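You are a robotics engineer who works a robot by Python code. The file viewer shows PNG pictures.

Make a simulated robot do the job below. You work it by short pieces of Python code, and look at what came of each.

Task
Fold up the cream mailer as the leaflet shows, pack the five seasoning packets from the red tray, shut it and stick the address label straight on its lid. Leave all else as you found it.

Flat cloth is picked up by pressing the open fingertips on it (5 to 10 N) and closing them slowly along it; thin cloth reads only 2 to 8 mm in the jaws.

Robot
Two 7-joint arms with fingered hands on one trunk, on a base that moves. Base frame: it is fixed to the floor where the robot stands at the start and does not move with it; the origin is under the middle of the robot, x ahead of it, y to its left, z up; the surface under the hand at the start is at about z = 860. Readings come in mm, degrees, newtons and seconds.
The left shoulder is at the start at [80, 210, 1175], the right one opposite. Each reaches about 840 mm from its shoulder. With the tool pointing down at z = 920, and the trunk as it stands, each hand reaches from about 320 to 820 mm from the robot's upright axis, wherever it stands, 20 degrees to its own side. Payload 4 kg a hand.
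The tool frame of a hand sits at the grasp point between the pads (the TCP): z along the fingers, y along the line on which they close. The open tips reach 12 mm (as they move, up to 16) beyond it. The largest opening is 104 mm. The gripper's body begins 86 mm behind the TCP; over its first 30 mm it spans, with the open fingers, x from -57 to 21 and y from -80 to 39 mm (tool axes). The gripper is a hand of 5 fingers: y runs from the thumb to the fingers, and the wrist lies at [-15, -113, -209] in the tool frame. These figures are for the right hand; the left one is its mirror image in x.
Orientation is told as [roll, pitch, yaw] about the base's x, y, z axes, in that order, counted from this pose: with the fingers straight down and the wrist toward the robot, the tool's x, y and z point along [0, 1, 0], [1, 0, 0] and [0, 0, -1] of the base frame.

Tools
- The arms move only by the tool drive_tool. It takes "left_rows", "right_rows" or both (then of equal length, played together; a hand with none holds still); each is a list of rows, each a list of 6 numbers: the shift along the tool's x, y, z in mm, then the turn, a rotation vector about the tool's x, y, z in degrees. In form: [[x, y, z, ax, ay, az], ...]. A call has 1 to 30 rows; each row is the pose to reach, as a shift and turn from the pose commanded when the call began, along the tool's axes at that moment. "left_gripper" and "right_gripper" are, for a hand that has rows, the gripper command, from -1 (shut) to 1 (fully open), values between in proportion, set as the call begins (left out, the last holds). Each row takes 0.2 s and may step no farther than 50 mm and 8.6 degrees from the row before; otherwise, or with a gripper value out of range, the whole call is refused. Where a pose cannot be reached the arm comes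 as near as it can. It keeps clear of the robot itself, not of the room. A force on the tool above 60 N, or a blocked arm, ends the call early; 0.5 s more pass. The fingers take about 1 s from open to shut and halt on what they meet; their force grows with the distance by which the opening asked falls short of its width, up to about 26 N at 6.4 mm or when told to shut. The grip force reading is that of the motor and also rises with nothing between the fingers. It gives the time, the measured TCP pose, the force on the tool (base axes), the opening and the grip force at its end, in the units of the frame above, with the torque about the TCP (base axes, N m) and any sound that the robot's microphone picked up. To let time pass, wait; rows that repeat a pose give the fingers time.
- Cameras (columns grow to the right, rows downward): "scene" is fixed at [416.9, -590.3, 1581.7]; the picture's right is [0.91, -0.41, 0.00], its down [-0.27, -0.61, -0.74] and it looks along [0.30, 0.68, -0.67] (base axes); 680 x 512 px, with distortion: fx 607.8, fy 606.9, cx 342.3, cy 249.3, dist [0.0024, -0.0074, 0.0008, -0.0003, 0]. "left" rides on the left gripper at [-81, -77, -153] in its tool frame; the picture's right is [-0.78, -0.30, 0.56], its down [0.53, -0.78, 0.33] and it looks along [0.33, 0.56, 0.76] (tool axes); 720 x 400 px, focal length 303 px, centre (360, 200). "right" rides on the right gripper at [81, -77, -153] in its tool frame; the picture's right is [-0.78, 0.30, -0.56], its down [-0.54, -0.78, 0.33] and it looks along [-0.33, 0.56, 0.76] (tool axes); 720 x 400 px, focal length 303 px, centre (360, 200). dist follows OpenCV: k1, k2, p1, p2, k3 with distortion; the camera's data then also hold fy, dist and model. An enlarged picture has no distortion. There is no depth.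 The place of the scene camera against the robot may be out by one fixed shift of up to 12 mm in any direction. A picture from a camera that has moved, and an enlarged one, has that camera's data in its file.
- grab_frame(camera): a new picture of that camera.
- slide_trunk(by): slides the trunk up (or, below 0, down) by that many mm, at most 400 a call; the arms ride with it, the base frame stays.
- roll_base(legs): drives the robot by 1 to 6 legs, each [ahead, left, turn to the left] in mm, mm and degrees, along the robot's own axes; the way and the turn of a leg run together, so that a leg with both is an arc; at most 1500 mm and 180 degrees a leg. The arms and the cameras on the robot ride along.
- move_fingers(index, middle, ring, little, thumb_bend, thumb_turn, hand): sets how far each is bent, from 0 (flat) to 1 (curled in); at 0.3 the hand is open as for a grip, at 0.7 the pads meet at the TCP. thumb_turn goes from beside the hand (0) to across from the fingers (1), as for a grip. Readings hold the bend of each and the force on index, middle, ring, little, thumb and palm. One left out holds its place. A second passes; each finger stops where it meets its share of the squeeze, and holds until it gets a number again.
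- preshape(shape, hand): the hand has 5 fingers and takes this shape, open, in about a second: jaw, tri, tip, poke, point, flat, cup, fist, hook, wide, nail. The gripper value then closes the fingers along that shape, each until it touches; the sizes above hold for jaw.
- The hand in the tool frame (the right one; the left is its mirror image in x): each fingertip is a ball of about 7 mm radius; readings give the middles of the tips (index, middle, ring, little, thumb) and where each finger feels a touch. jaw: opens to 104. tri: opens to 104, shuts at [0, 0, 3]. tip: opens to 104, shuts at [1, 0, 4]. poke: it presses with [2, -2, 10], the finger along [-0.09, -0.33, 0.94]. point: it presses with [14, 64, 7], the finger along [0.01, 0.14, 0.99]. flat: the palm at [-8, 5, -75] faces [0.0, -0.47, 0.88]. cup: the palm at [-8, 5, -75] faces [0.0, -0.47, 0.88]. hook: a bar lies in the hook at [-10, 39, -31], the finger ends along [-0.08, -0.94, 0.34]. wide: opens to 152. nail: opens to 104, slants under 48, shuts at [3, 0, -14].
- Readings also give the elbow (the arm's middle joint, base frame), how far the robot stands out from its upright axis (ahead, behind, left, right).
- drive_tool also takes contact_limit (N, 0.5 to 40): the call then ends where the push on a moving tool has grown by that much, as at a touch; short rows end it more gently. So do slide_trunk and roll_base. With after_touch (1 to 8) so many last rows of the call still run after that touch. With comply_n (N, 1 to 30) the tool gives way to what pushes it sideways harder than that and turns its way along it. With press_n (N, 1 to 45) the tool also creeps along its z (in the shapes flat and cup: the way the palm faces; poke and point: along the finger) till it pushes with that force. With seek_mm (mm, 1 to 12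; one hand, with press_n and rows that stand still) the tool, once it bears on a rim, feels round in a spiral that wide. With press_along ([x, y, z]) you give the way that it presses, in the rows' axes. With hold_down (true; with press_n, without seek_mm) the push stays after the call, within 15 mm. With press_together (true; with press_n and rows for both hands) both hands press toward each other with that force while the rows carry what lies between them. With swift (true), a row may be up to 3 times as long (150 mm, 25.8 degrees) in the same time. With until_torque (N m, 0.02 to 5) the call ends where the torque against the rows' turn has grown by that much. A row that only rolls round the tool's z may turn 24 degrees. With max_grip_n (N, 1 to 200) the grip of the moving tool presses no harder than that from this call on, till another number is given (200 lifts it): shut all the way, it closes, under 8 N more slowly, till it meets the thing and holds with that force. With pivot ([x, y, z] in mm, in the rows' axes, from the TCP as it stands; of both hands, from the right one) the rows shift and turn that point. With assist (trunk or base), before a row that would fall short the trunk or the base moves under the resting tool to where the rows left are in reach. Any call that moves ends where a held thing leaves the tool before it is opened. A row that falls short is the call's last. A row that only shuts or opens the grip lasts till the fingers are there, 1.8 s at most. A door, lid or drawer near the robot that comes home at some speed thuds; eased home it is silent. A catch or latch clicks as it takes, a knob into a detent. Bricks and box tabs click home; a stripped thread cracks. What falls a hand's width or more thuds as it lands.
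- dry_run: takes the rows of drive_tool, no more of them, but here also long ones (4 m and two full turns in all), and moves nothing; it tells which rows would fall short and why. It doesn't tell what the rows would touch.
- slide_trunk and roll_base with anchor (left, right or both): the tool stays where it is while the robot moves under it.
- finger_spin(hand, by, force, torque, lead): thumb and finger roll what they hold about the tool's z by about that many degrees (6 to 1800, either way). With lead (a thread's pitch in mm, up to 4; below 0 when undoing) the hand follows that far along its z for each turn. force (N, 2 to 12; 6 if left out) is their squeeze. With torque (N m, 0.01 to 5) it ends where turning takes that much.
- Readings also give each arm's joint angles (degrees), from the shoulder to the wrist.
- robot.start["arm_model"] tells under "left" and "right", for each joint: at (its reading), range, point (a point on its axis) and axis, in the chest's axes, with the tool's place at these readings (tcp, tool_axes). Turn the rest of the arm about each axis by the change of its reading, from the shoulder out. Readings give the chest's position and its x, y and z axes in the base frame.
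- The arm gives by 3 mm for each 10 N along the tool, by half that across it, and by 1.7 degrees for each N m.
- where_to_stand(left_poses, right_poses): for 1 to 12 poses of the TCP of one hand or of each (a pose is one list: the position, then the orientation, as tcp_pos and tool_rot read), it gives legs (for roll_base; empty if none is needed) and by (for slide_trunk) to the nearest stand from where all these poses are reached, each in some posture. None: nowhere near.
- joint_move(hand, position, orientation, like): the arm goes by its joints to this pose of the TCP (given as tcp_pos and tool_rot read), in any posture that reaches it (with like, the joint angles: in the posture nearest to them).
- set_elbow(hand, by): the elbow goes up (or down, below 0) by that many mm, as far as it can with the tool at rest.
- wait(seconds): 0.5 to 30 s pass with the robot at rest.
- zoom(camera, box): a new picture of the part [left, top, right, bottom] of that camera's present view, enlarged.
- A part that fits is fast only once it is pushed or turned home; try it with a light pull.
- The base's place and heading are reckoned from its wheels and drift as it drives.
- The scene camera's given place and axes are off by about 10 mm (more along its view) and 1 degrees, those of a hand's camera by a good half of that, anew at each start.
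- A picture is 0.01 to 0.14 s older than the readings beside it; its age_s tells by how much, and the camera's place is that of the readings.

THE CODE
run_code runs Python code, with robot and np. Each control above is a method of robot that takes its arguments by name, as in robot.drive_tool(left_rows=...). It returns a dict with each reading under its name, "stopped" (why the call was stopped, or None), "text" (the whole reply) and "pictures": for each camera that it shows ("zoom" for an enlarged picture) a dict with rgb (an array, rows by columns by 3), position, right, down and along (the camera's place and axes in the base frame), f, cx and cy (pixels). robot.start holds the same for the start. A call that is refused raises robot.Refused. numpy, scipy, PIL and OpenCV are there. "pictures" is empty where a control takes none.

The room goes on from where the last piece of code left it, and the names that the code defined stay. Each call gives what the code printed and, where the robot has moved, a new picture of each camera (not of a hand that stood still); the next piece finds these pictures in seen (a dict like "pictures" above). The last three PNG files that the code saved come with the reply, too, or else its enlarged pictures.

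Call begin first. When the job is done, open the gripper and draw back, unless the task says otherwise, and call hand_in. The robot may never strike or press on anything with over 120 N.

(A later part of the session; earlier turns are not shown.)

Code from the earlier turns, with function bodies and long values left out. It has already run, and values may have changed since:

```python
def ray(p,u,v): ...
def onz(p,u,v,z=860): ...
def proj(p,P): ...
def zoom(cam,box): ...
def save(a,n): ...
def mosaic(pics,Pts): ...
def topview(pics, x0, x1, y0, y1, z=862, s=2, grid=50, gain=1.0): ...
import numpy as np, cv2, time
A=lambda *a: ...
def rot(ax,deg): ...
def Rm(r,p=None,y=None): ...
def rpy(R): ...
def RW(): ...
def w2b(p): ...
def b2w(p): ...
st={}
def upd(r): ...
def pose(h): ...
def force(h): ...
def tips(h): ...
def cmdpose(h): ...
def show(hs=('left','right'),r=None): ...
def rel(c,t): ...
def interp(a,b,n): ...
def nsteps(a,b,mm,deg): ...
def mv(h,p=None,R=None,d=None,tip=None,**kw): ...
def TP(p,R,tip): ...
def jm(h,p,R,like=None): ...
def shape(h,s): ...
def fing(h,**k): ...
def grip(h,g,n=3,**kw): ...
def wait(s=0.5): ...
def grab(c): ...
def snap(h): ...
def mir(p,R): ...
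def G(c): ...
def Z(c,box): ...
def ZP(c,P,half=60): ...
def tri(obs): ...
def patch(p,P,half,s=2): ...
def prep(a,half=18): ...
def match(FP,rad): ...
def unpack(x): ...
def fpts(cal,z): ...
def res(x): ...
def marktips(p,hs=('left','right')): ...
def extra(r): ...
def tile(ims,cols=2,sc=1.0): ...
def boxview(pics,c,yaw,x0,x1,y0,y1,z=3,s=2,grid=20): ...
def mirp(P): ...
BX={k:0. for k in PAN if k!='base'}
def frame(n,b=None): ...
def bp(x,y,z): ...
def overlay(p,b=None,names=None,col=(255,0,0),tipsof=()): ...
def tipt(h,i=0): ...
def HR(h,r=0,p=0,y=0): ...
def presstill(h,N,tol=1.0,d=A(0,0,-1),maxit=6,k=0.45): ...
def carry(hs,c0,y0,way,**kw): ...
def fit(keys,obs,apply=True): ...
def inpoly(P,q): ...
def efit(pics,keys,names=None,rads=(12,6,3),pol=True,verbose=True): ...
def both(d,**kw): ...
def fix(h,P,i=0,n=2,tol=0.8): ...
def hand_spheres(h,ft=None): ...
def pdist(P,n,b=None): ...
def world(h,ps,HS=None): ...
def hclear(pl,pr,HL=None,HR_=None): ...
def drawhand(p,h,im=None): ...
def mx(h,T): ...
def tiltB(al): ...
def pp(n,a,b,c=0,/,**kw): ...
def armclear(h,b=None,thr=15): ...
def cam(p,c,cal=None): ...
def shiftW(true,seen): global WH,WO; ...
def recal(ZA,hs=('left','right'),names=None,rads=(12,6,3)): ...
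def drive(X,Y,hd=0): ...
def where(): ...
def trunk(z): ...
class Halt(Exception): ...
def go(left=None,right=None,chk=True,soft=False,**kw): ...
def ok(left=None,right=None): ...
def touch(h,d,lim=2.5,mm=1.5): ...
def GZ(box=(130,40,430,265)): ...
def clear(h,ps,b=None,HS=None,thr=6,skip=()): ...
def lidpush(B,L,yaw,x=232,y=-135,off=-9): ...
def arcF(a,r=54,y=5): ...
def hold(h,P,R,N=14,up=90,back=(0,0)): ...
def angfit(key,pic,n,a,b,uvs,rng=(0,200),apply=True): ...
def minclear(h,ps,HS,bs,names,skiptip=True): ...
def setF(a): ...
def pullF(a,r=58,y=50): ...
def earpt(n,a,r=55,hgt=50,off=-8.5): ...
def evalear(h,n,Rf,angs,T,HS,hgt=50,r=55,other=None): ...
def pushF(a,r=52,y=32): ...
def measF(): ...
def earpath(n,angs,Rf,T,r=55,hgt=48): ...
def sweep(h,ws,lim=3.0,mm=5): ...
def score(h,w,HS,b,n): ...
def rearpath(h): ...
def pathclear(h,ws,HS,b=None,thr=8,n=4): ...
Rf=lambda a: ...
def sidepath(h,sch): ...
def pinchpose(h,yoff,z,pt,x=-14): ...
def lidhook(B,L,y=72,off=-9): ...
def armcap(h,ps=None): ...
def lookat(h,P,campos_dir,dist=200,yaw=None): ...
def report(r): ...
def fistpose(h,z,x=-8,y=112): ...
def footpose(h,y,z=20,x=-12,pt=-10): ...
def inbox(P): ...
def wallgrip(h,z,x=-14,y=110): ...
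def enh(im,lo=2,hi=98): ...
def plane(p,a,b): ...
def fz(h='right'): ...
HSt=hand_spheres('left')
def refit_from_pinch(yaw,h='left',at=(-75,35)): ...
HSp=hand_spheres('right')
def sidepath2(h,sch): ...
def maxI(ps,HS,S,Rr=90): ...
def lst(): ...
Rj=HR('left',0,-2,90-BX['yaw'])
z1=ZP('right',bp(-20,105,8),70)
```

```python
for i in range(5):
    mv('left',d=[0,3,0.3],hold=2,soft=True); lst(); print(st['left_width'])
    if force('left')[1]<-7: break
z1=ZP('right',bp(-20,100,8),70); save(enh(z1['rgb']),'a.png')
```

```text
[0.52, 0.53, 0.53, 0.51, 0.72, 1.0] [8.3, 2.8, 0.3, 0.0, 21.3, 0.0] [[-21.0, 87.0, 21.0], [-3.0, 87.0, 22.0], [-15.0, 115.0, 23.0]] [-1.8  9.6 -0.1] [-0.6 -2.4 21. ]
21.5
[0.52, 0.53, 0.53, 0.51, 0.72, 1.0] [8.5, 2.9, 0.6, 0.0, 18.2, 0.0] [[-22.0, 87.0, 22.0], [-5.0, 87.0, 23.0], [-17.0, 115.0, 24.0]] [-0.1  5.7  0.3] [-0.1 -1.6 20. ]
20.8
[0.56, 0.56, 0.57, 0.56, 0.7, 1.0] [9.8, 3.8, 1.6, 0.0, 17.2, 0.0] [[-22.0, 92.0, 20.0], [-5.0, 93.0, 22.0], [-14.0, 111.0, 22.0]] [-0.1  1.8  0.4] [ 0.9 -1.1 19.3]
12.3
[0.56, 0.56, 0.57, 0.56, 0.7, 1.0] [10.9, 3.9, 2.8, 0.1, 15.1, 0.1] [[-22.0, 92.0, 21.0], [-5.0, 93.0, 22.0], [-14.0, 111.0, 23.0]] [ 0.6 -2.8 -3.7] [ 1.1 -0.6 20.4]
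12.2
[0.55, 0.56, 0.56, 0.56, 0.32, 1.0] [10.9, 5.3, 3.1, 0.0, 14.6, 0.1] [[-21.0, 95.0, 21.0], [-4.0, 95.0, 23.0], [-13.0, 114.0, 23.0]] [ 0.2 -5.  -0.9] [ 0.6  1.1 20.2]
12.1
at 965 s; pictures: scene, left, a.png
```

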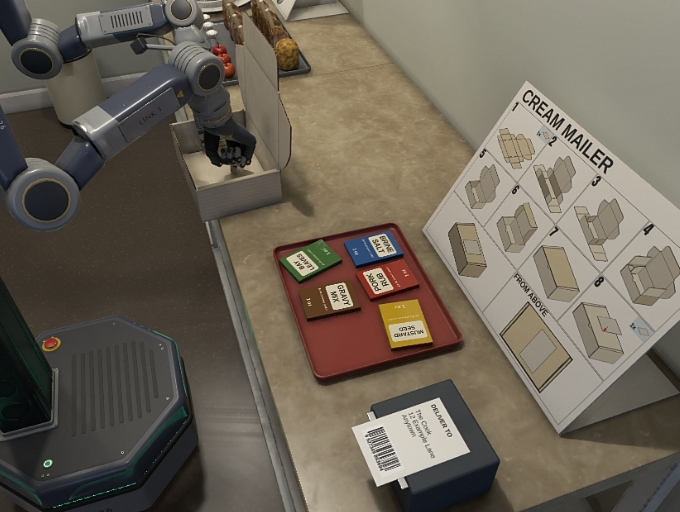

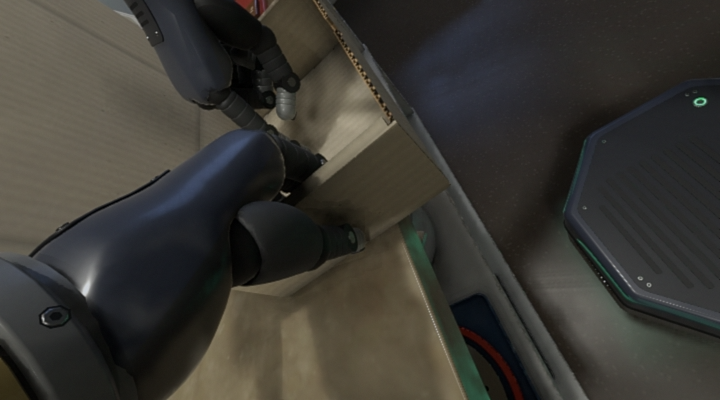

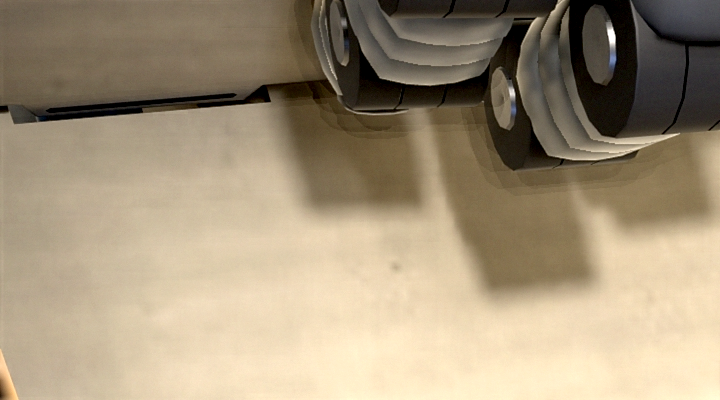

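```python
mv('left',d=[0,-2.5,0],hold=1,soft=True); lst()
grip('left',-0.3,7); lst(); print(st['left_width'])
z1=ZP('right',bp(-30,100,8),70)
mv('left',d=[0,0,15],mm=4,contact_limit=3); mv('left',d=[0,0,90],mm=12)
pl=G('left'); pr=G('right'); ZA=GZ()
efit([ZA,pl],['x','y','yaw'],names=['T','Dl','Dr','Sr','F'],rads=(12,6,3))
BX.update(Sl=90,Rl=75,Il=105)
save(tile([enh(z1['rgb']),overlay(pl),overlay(ZA),overlay(pr)],2),'a.png')
```

```text
[0.56, 0.56, 0.56, 0.56, 0.32, 1.0] [10.5, 4.7, 2.7, 0.1, 15.1, 0.0] [[-21.0, 95.0, 21.0], [-3.0, 95.0, 23.0], [-13.0, 113.0, 23.0]] [-0.6 -3.4 -2.1] [ 2.   1.8 18.4]
  >>  ['heard: click, click']
[0.56, 0.56, 0.56, 0.56, 0.56, 1.0] [3.2, 1.5, 0.1, 0.0, 0.0, 0.0] [[-22.0, 94.0, 22.0], [-4.0, 94.0, 23.0], [-15.0, 146.0, 21.0]] [ 0.1 -4.5 -0.5] [ 2.5  2.7 18.2]
36.8
  >> stopped in row 4 (left hand): the force on the tool changed by as much as was asked; the commanded pose now li []
efit {'x': 23.3, 'y': -62.9, 'yaw': 2.1} n 101 med 0.86
at 973 s; pictures: scene, right, left, a.png
```

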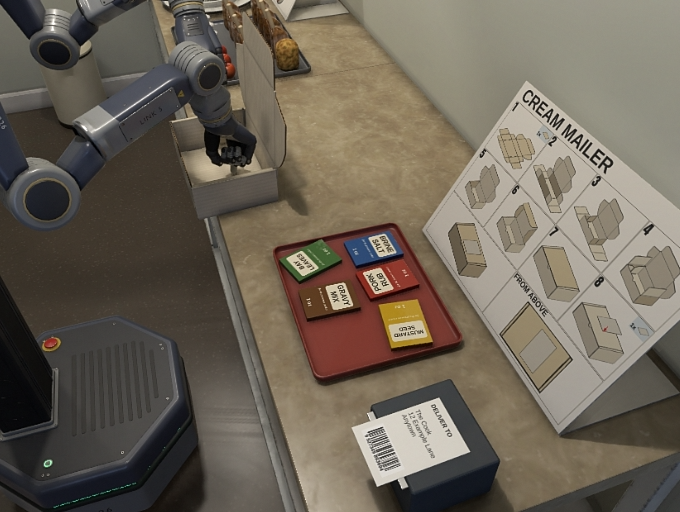

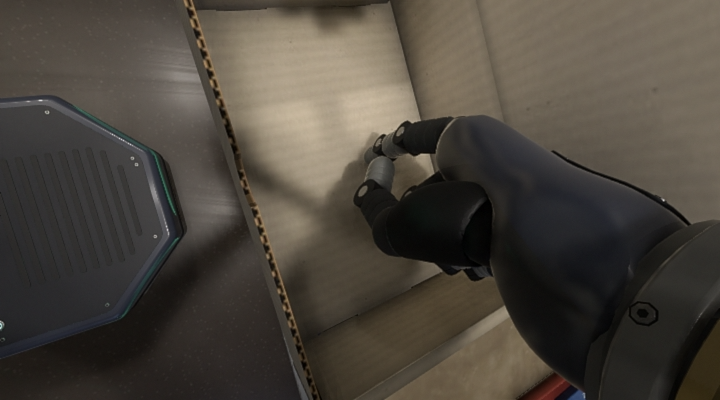

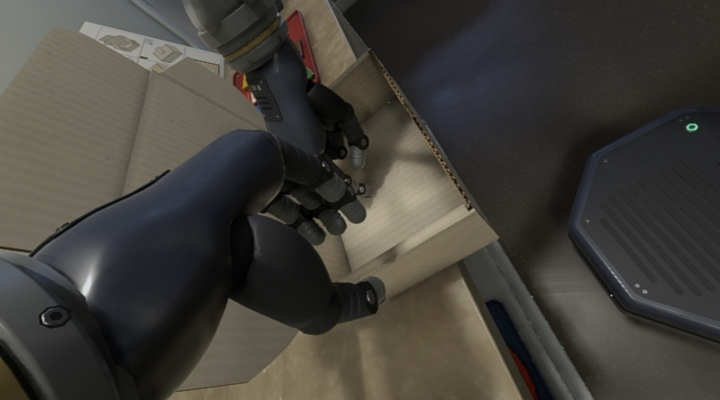

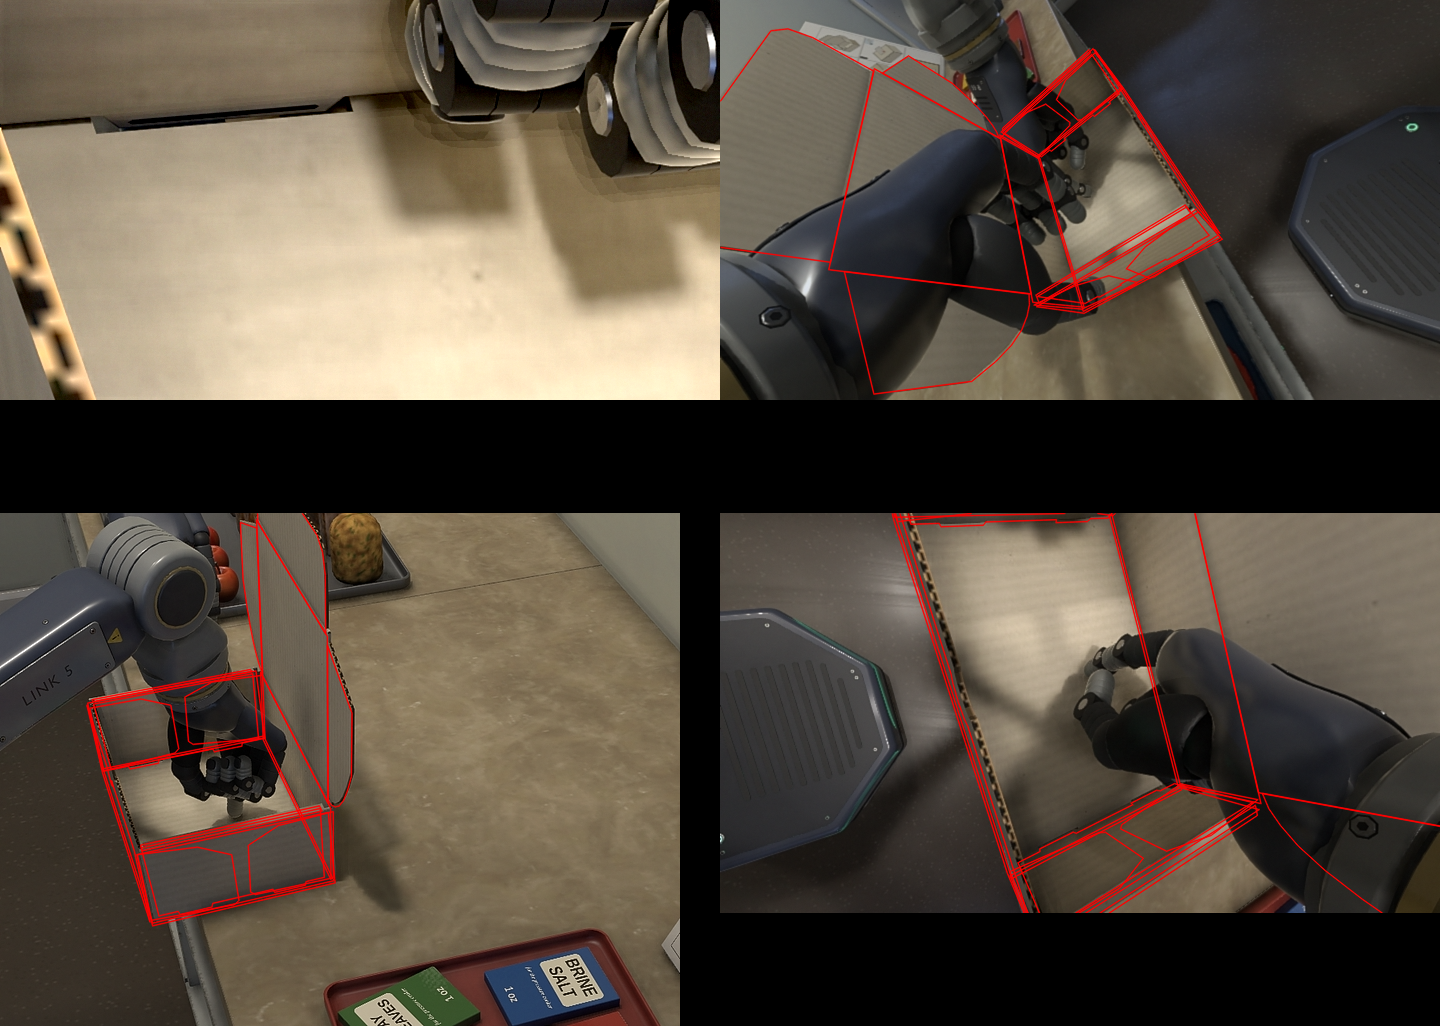

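```python
za=ZP('right',bp(0,108,3),120)
shape('left','hook'); grip('left',-1,6); HSfl=hand_spheres('left')
W=[fistpose('left',125,x=-3),fistpose('left',82,x=-3)]
print(pathclear('left',W,HSfl,thr=10),ok(left=W),hclear(W[1],pose('right'),HSfl,HSp))
go(left=W); r=mv('left',d=[0,0,-14],mm=1.5,contact_limit=3)
for N in (8,18):
    presstill('left',N,tol=1.5); print(N,fz('left'),force('left'),st['left_finger forces'])
go(left=W[::-1],mm=12)
zb=ZP('right',bp(0,108,3),120)
save(np.vstack([enh(za['rgb']),enh(zb['rgb'])]),'a.png')
```

```text
{'Rl': ('f2p', -4), 'Il': ('f2p', -2), 'FEl': ('f0p', 9), 'BEl': ('f3p', 5), 'Sl': ('f2p', 0)} ok ('tip4', 'cam', 81)
8 [ -2.8 111.6  70.2] [ 0.1 -1.4  7.6] [0.0, 8.0, 0.0, 0.0, 0.1, 0.0]
18 [ -4.1 110.9  67.5] [-0.5 -1.8 16.8] [0.0, 16.7, 0.0, 0.1, 0.0, 0.1]
at 989 s; pictures: scene, left, a.png
```

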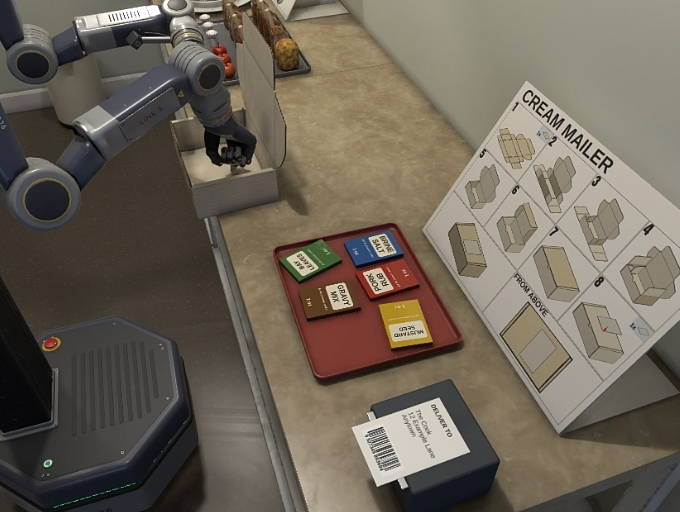

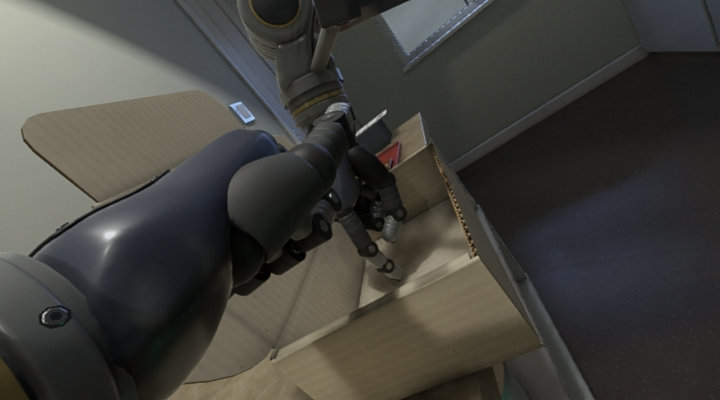

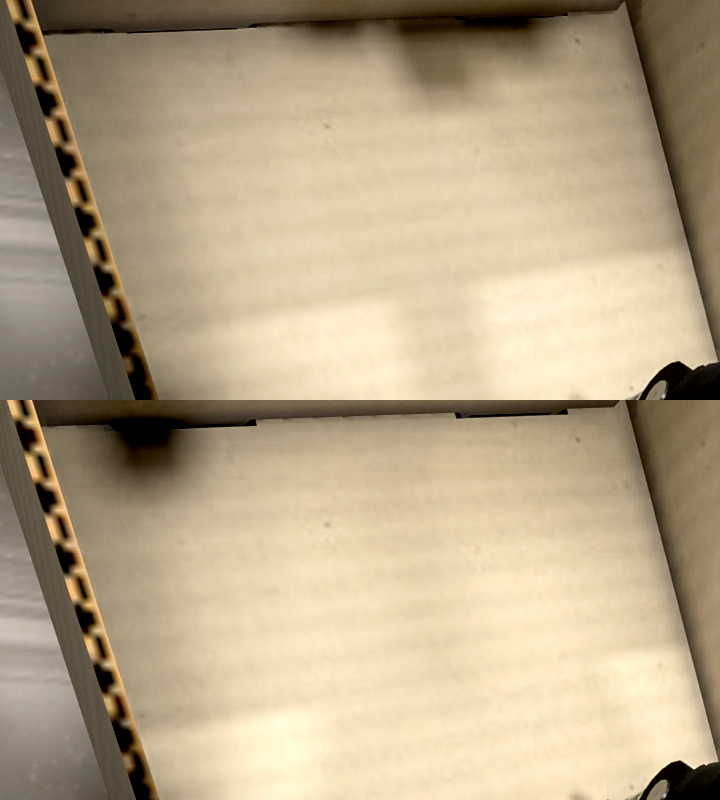

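```python
BX.update(Rl=89,Il=91,Sl=90)
mv('right',d=[0,0,12],mm=3); mv('right',d=[-15,-5,115],mm=15)
Pa=fistpose('right',150,x=-3); print(pathclear('right',[Pa],HSp,thr=15),ok(right=Pa))
go(right=Pa); shape('right','hook'); grip('right',-1,6)
pl=G('left'); pr=G('right'); ZA=GZ((130,10,430,235))
efit([ZA,pl,pr],['x','y','yaw'],names=['Dl','Dr','Sr','Sl','F'],rads=(6,3)); efit([ZA,pl],['B'],names=['T','Dl','Dr'],rads=(6,3))
go(right=fistpose('right',82,x=-3)); touch('right',[0,0,-14],lim=3); print(presstill('right',18,tol=1.5),fz())
save(tile([overlay(ZA),overlay(pl),overlay(pr)],2),'a.png')
```

```text
{} ok
efit {'x': 24.5, 'y': -56.2, 'yaw': 2.2} n 82 med 0.38
efit {'B': 85.6} n 108 med 0.48
[ 0.1  1.2 19.2] [  -2.2 -112.6   69.4]
at 1006 s; pictures: scene, right, a.png
```

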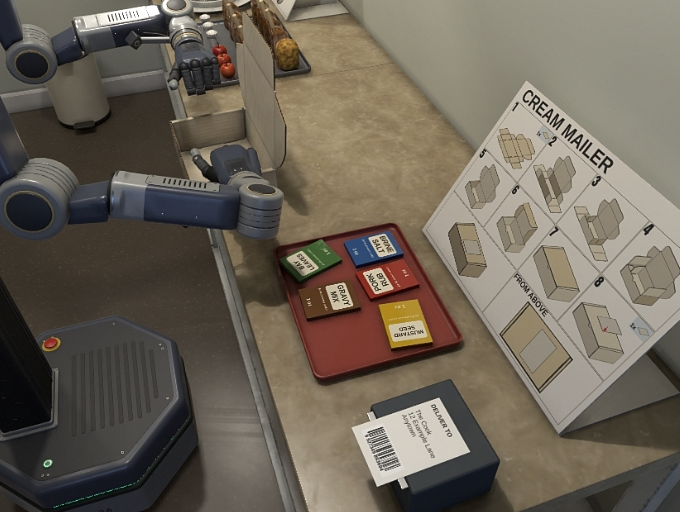

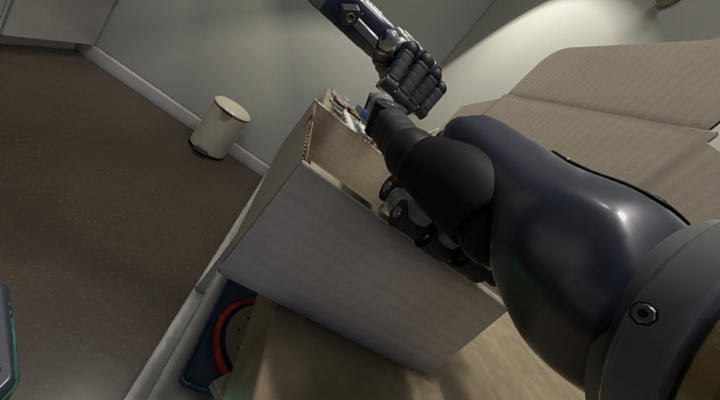

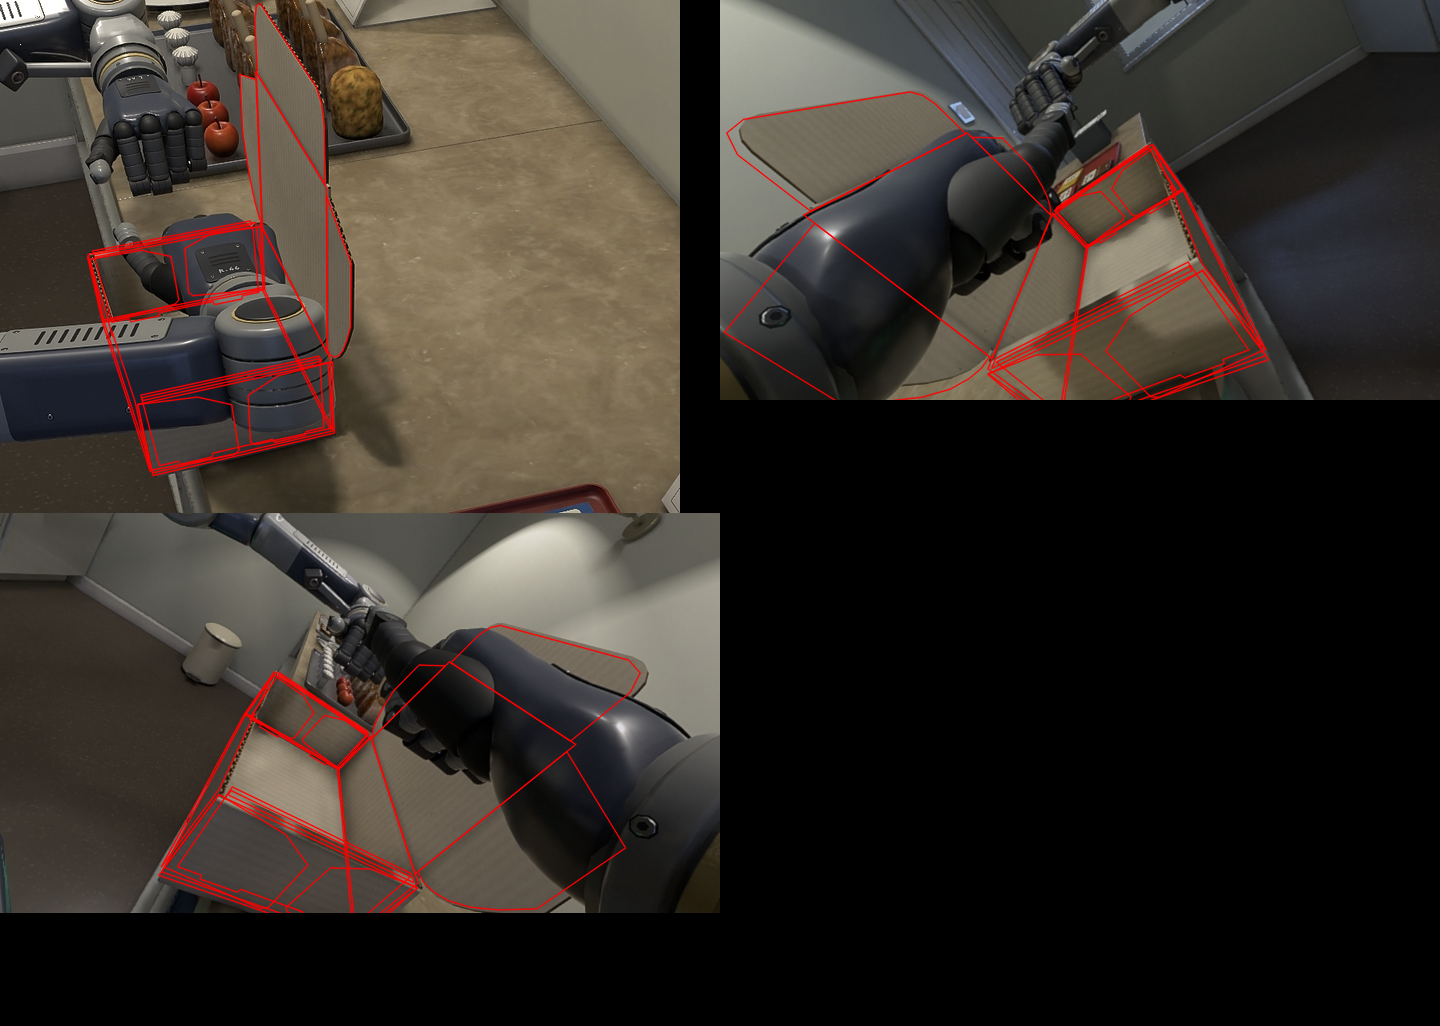

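```python
pr2=G('right'); pl2=G('left')
fit(['x','y','yaw'],[(pl,'Sl',-75.5,116.5,542,345),(pl,'Sl',-75.5,187.5,478,258),(pr2,'Sr',-75.5,-116.5,219,272),(pr2,'Sr',75.5,-116.5,429,375),(pr2,'Sr',-75.5,-187.5,304,160),(ZA,'Sr',-75.5,-116.5,153,472),(ZA,'Sr',75.5,-116.5,334,431)])
print(fz())
HSf=hand_spheres('right')
TIPC=A(0,0,4)
def tuckpose(T,pt,y=52,r=48,roll=0,**b):
    R=rot('z',BX['yaw'])@Rm(0,pt,0)@rot('y',roll)
    return TP(pp('T',290+r,y,0,T=T,**b),R,TIPC)
TS=[(0,-5),(10,-22),(20,-35),(35,-50),(50,-63),(65,-75),(80,-85),(100,-92)]
W=[tuckpose(*t) for t in TS]
for t,w in zip(TS,W): print(t,w[0],{k:v for k,v in clear('left',w,{'T':t[0]},HSt,thr=10).items()},hclear(w,pose('right'),HSt,HSf))
pre=[(A(-30,90,200),Rm(0,-35,-45)),(A(0,20,310),Rm(0,-20,-10)),(W[0][0]+A(0,0,45),W[0][1])]
print(pathclear('left',pre,HSfl,thr=15)); print(ok(left=pre+W))
```

```text
{'x': 24.4, 'y': -59.8, 'yaw': 2.4} res mm [2.4, 4.1, 1.6, 3.2, 0.2, 0.0, -1.6, 1.3, -0.1, 2.0, 0.6, 4.8, 1.3, 3.1]
[  -2.4 -109.    69.4]
(0, -5) [117.2  -3.9 267.7] {'T': ('f2p', 3)} ('tip4', 'tip4', 200)
(10, -22) [107.7  -4.3 267.3] {'T': ('f2p', 3)} ('tip4', 'tip4', 187)
(20, -35) [ 98.7  -4.7 265.4] {'T': ('f2p', 3)} ('thd', 'tip4', 178)
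(35, -50) [ 86.4  -5.2 259.8] {'T': ('f2p', 3)} ('thm', 'tip4', 161)
(50, -63) [ 76.1  -5.6 251.3] {'T': ('f2p', 3)} ('cam', 'tip4', 130)
(65, -75) [ 68.2  -5.9 240.5] {'T': ('f2p', 3)} ('cam', 'tip4', 93)
(80, -85) [ 63.4  -6.1 228.2] {'T': ('f2p', 3)} ('cam', 'tip4', 64)
(100, -92) [ 62.1  -6.2 211.1] {'T': ('f2p', 4)} ('cam', 'tip4', 43)
{}
ok
at 1006 s; pictures: scene
```

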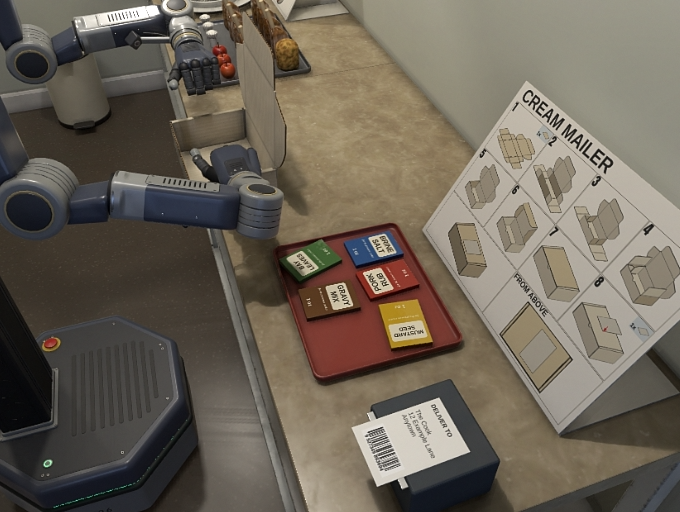

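```python
go(left=pre[:2]); shape('left','tip'); grip('left',-0.2,4); go(left=pre[2]); show('left')
pl=G('left'); ZA=GZ((130,0,430,225))
save(tile([overlay(ZA,tipsof=['left']),overlay(pl)],2),'a.png'); print(inbox(tips('left')),inbox(pp('T',338,52,0)))
```

```text
left p [114.2  -4.1 315.2] rpy [ 0.  -5.1  2.5] F [-0.2  0.5  0.9] w 38.9 ff [0.0, 0.0, 0.1, 0.0, 0.0, 0.0] q [-9, 55, -31, 95, 0, -110, 39]
[[120.5  51.3 313.6]
 [ 83.8  60.4 361.2]
 [ 80.3  77.1 369.8]
 [ 78.5  88.7 376.4]
 [ 64.5  51.4 309.6]] [ 95.4  52.  263.7]
at 1014 s; pictures: scene, left, a.png
```

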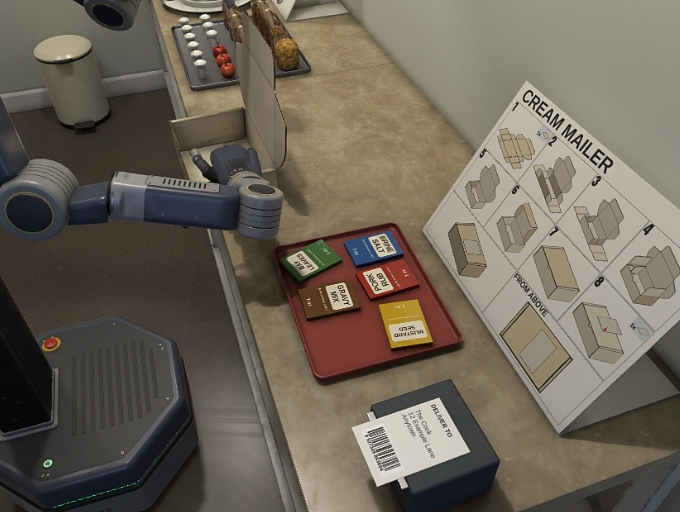

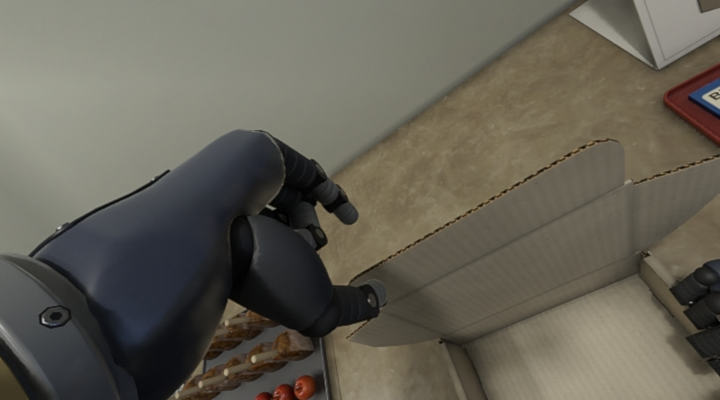

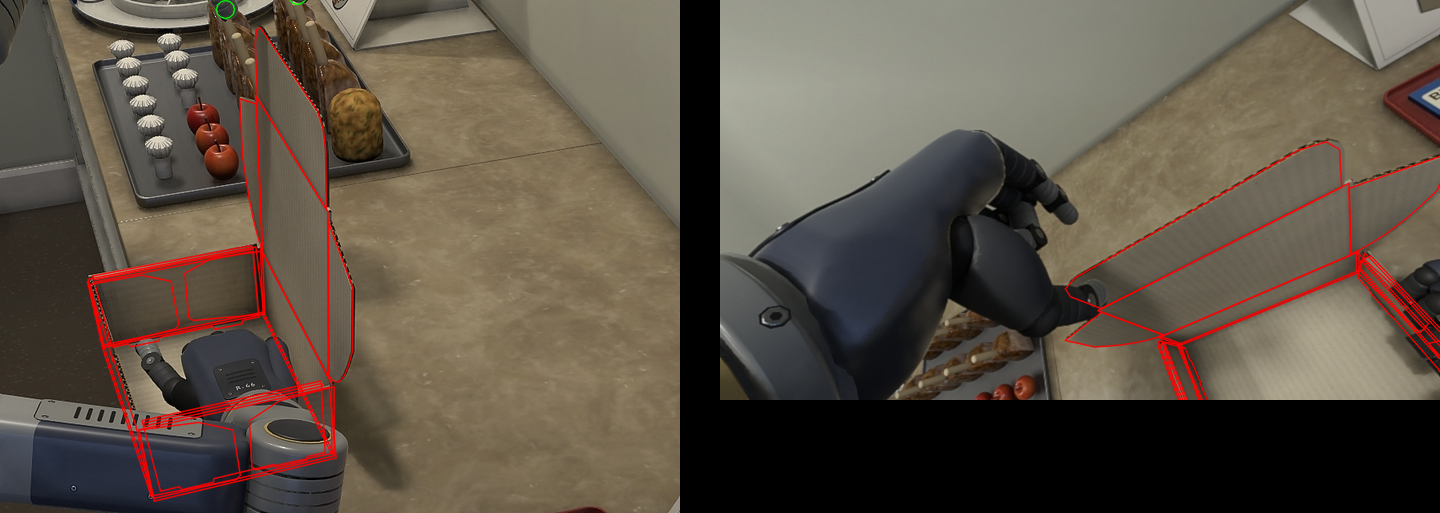

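```python
go(left=W[0],mm=5,contact_limit=2.5); grip('left',-1,7,max_grip_n=200); lst()
def tstep(ws,lim=14):
    for w in ws:
        go(left=w,mm=4,deg=3,chk=False,hold=1); print(force('left'),st['left_finger forces'],'R',force('right'))
        if np.linalg.norm(force('left'))>lim: raise Halt('force')
tstep(W[1:4]); BX['T']=35
pl=G('left'); ZA=GZ((130,0,430,225))
save(tile([overlay(ZA),overlay(pl)],2),'a.png')
```

```text
[0.7, 1.0, 1.0, 1.0, 0.68, 1.0] [25.0, 0.0, 0.0, 0.0, 25.0, 0.0] [[99.0, 51.0, 261.0], [89.0, 62.0, 323.0], [88.0, 53.0, 261.0]] [-0.7 -0.1 -0.3] [-1.2  2.  19.8]
[-1.2 -2.4 -2. ] [26.6, 0.0, 0.0, 0.0, 27.9, 0.1] R [-1.4  1.5 19.5]
[-1.1 -1.8  0. ] [28.4, 0.0, 0.0, 0.1, 30.9, 0.0] R [-1.1  2.2 21.1]
[-1.  -1.4 -0.3] [29.4, 0.0, 0.1, 0.0, 32.0, 0.0] R [-0.4  2.1 20.8]
at 1024 s; pictures: scene, left, a.png
```

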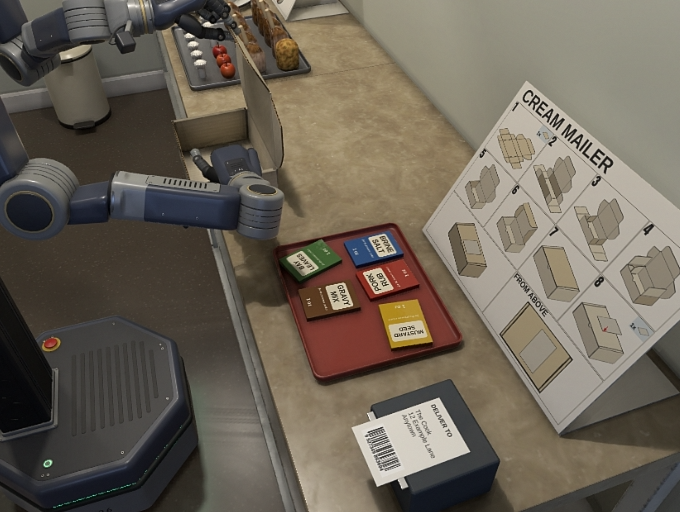

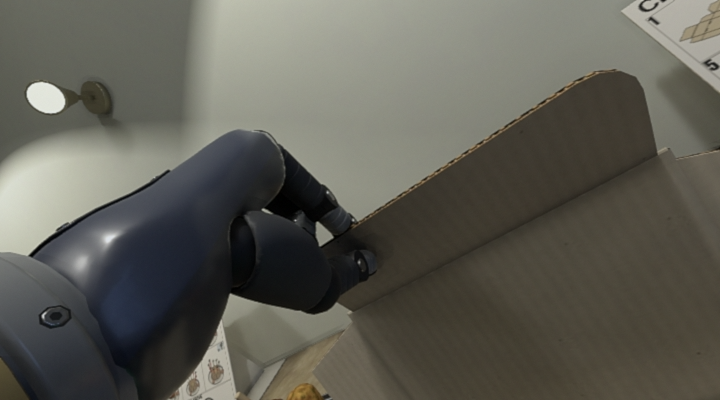

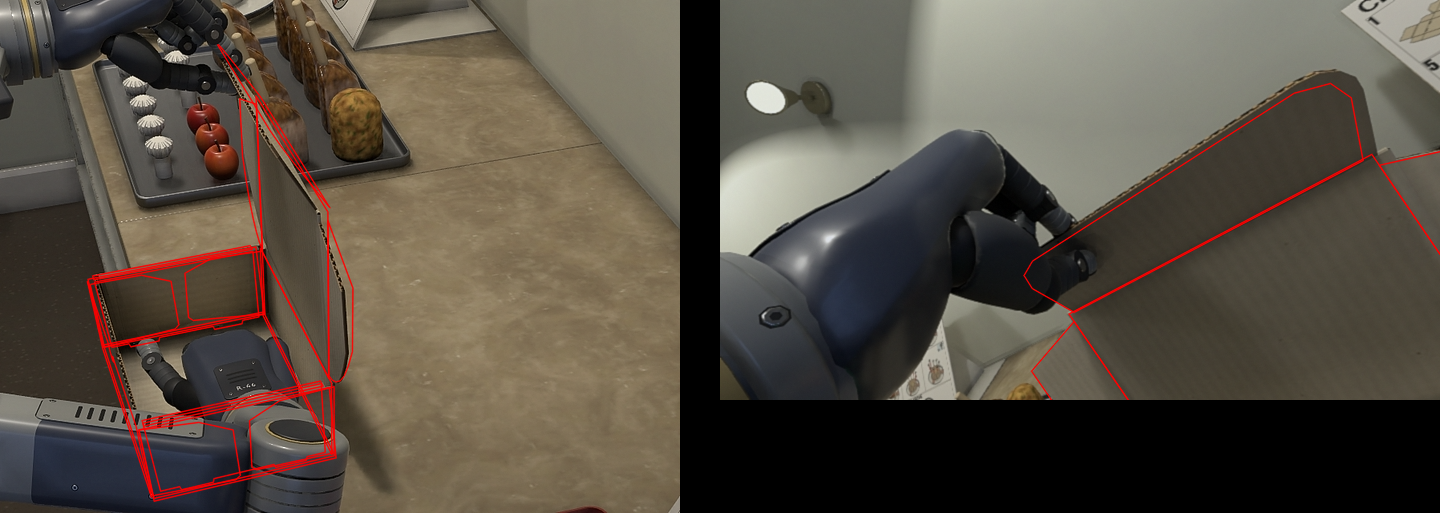

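```python
tstep(W[4:7]+[tuckpose(95,-92)]); BX['T']=95
pl=G('left'); pr=G('right'); ZA=GZ((130,0,430,225))
save(tile([overlay(ZA),overlay(pl),ZA['rgb'],overlay(pr)],2),'a.png')
```

```text
[-1.4  1.1  1.9] [28.0, 0.0, 0.0, 0.0, 27.8, 0.0] R [ 0.6  1.2 19.1]
[-1.6  2.2  5.1] [27.1, 0.0, 0.0, 0.0, 23.0, 0.0] R [ 1.   1.3 18. ]
[-1.8  1.8  6.2] [27.0, 0.0, 0.0, 0.1, 21.6, 0.0] R [ 1.7  2.3 18.1]
[-1.3  2.4  5.5] [26.8, 0.1, 0.0, 0.1, 20.5, 0.0] R [ 2.   1.1 19.4]
at 1029 s; pictures: scene, left, a.png
```

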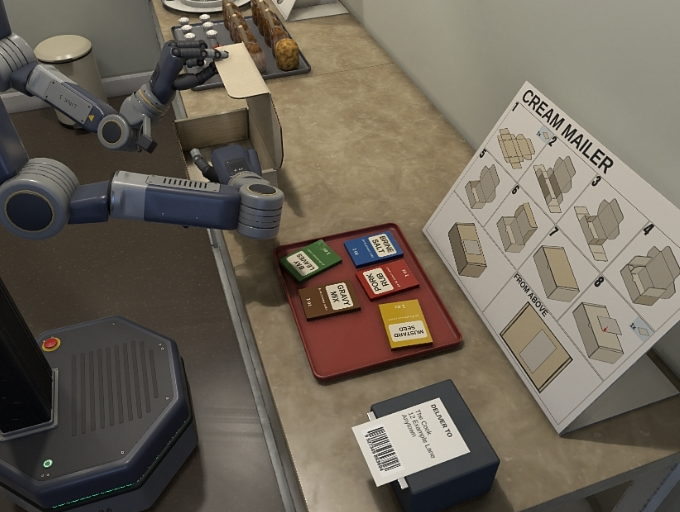

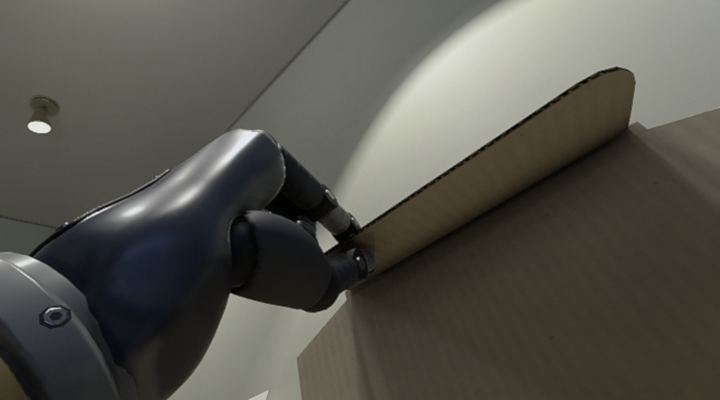

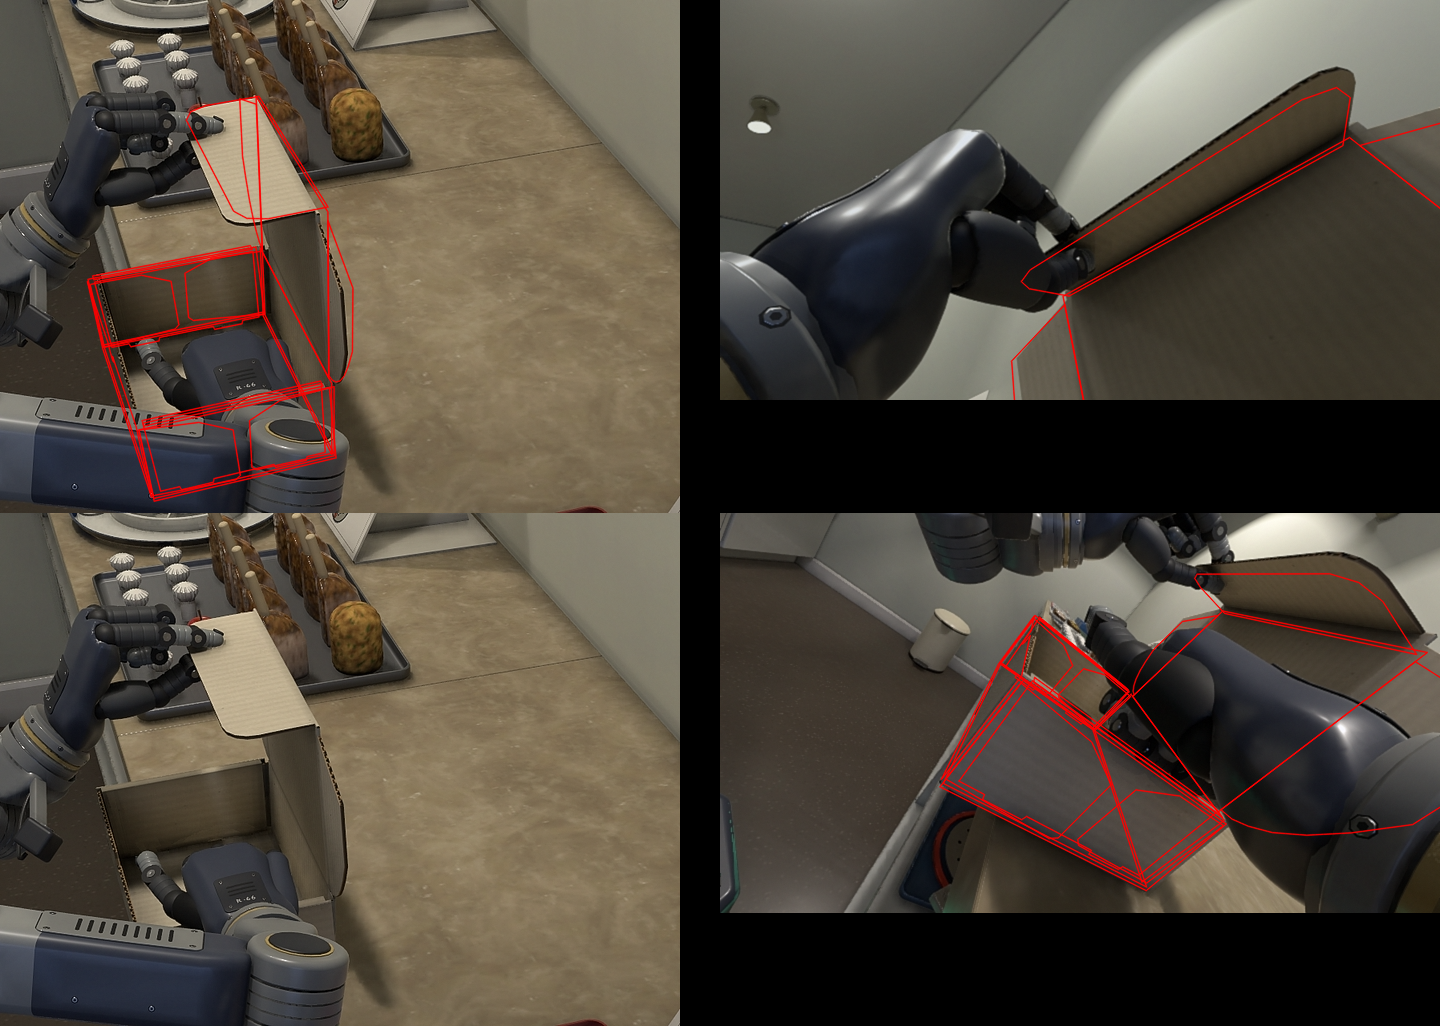

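```python
fit(['x','y','yaw','B','L','T'],[(ZA,'Sl',-75.5,187.5,99,276),(ZA,'L',290,-105,319,213),(ZA,'L',290,105,254,98),(ZA,'T',355.5,-80,217,213),(ZA,'Sl',75.5,187.5,263,246),(ZA,'L',145.5,-105,334,384),
(pl,'L',290,-105,637,122),(pl,'L',290,105,347,293),(pl,'T',355.5,-80,600,70),(pl,'Dl',262,167,297,357),(pr,'L',290,-105,713,124),(pr,'T',355.5,-80,605,38),(pr,'Sr',-75.5,-116.5,221,265)])
R_,t_=frame('T'); print('pinch on tuck',(tips('left')[[0,4]].mean(0)-t_)@R_)
```

```text
{'x': 28.6, 'y': -61.7, 'yaw': -0.0, 'B': 83.6, 'L': 7.5, 'T': 87.9} res mm [-1.2, 0.2, -4.1, 3.5, -0.5, 0.7, 1.3, -0.3, 3.1, 1.3, -1.1, -2.2, 2.6, -1.5, -1.3, -0.5, -6.4, 2.2, 0.7, 0.9, -1.5, 1.5, 0.8, 2.4, -1.1, 3.0]
pinch on tuck [333.9  55.1   1.7]
at 1029 s; pictures: none, as the robot has not moved
```

```python
def about(h,P,ax,deg,turn=None):
    c=cmdpose(h); Q=rot(ax,deg); tp=c[0]+c[1]@TIPC; R=rot(ax,deg if turn is None else turn)@c[1]
    return TP(Q@(tp-P)+P,R,TIPC)
ay=-rot('z',BX['yaw'])[:,1]; Ph=pp('L',290,0,0)
tstep([about('left',Ph,ay,9,6)])
ZA=GZ((130,0,430,225)); pl=G('left'); BX['T']=97
tstep([about('left',Ph,ay,-14,-16)]); tstep([about('left',Ph,ay,-14,-18)])
grip('left',-0.3,6); lst()
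c=cmdpose('left'); go(left=(c[0]-c[1][:,2]*55,c[1]),mm=8)
pl2=G('left'); ZB=GZ((130,0,430,225)); BX.update(T=70,L=3); 
save(tile([overlay(ZA,{**BX,'T':97,'L':7.5}),overlay(pl,{**BX,'T':97,'L':7.5}),overlay(ZB),overlay(pl2)],2),'a.png')
```

```text
[-1.1  1.2  6.5] [26.9, 0.0, 0.0, 0.0, 20.4, 0.1] R [ 1.1  0.9 19.1]
[-0.3  1.7  3.9] [26.2, 0.0, 0.0, 0.1, 22.2, 0.0] R [ 1.2  1.7 19.3]
[0.9 1.5 3.8] [27.6, 0.1, 0.0, 0.0, 23.6, 0.0] R [ 0.3  2.2 19.2]
[0.55, 0.93, 0.95, 0.96, 0.55, 1.0] [0.1, 0.0, 0.1, 0.0, 0.1, 0.1] [[52.0, 56.0, 254.0], [-8.0, 63.0, 248.0], [29.0, 56.0, 206.0]] [-1.   0.6  0.4] [ 0.8  1.9 20.2]
at 1038 s; pictures: scene, left, a.png
```

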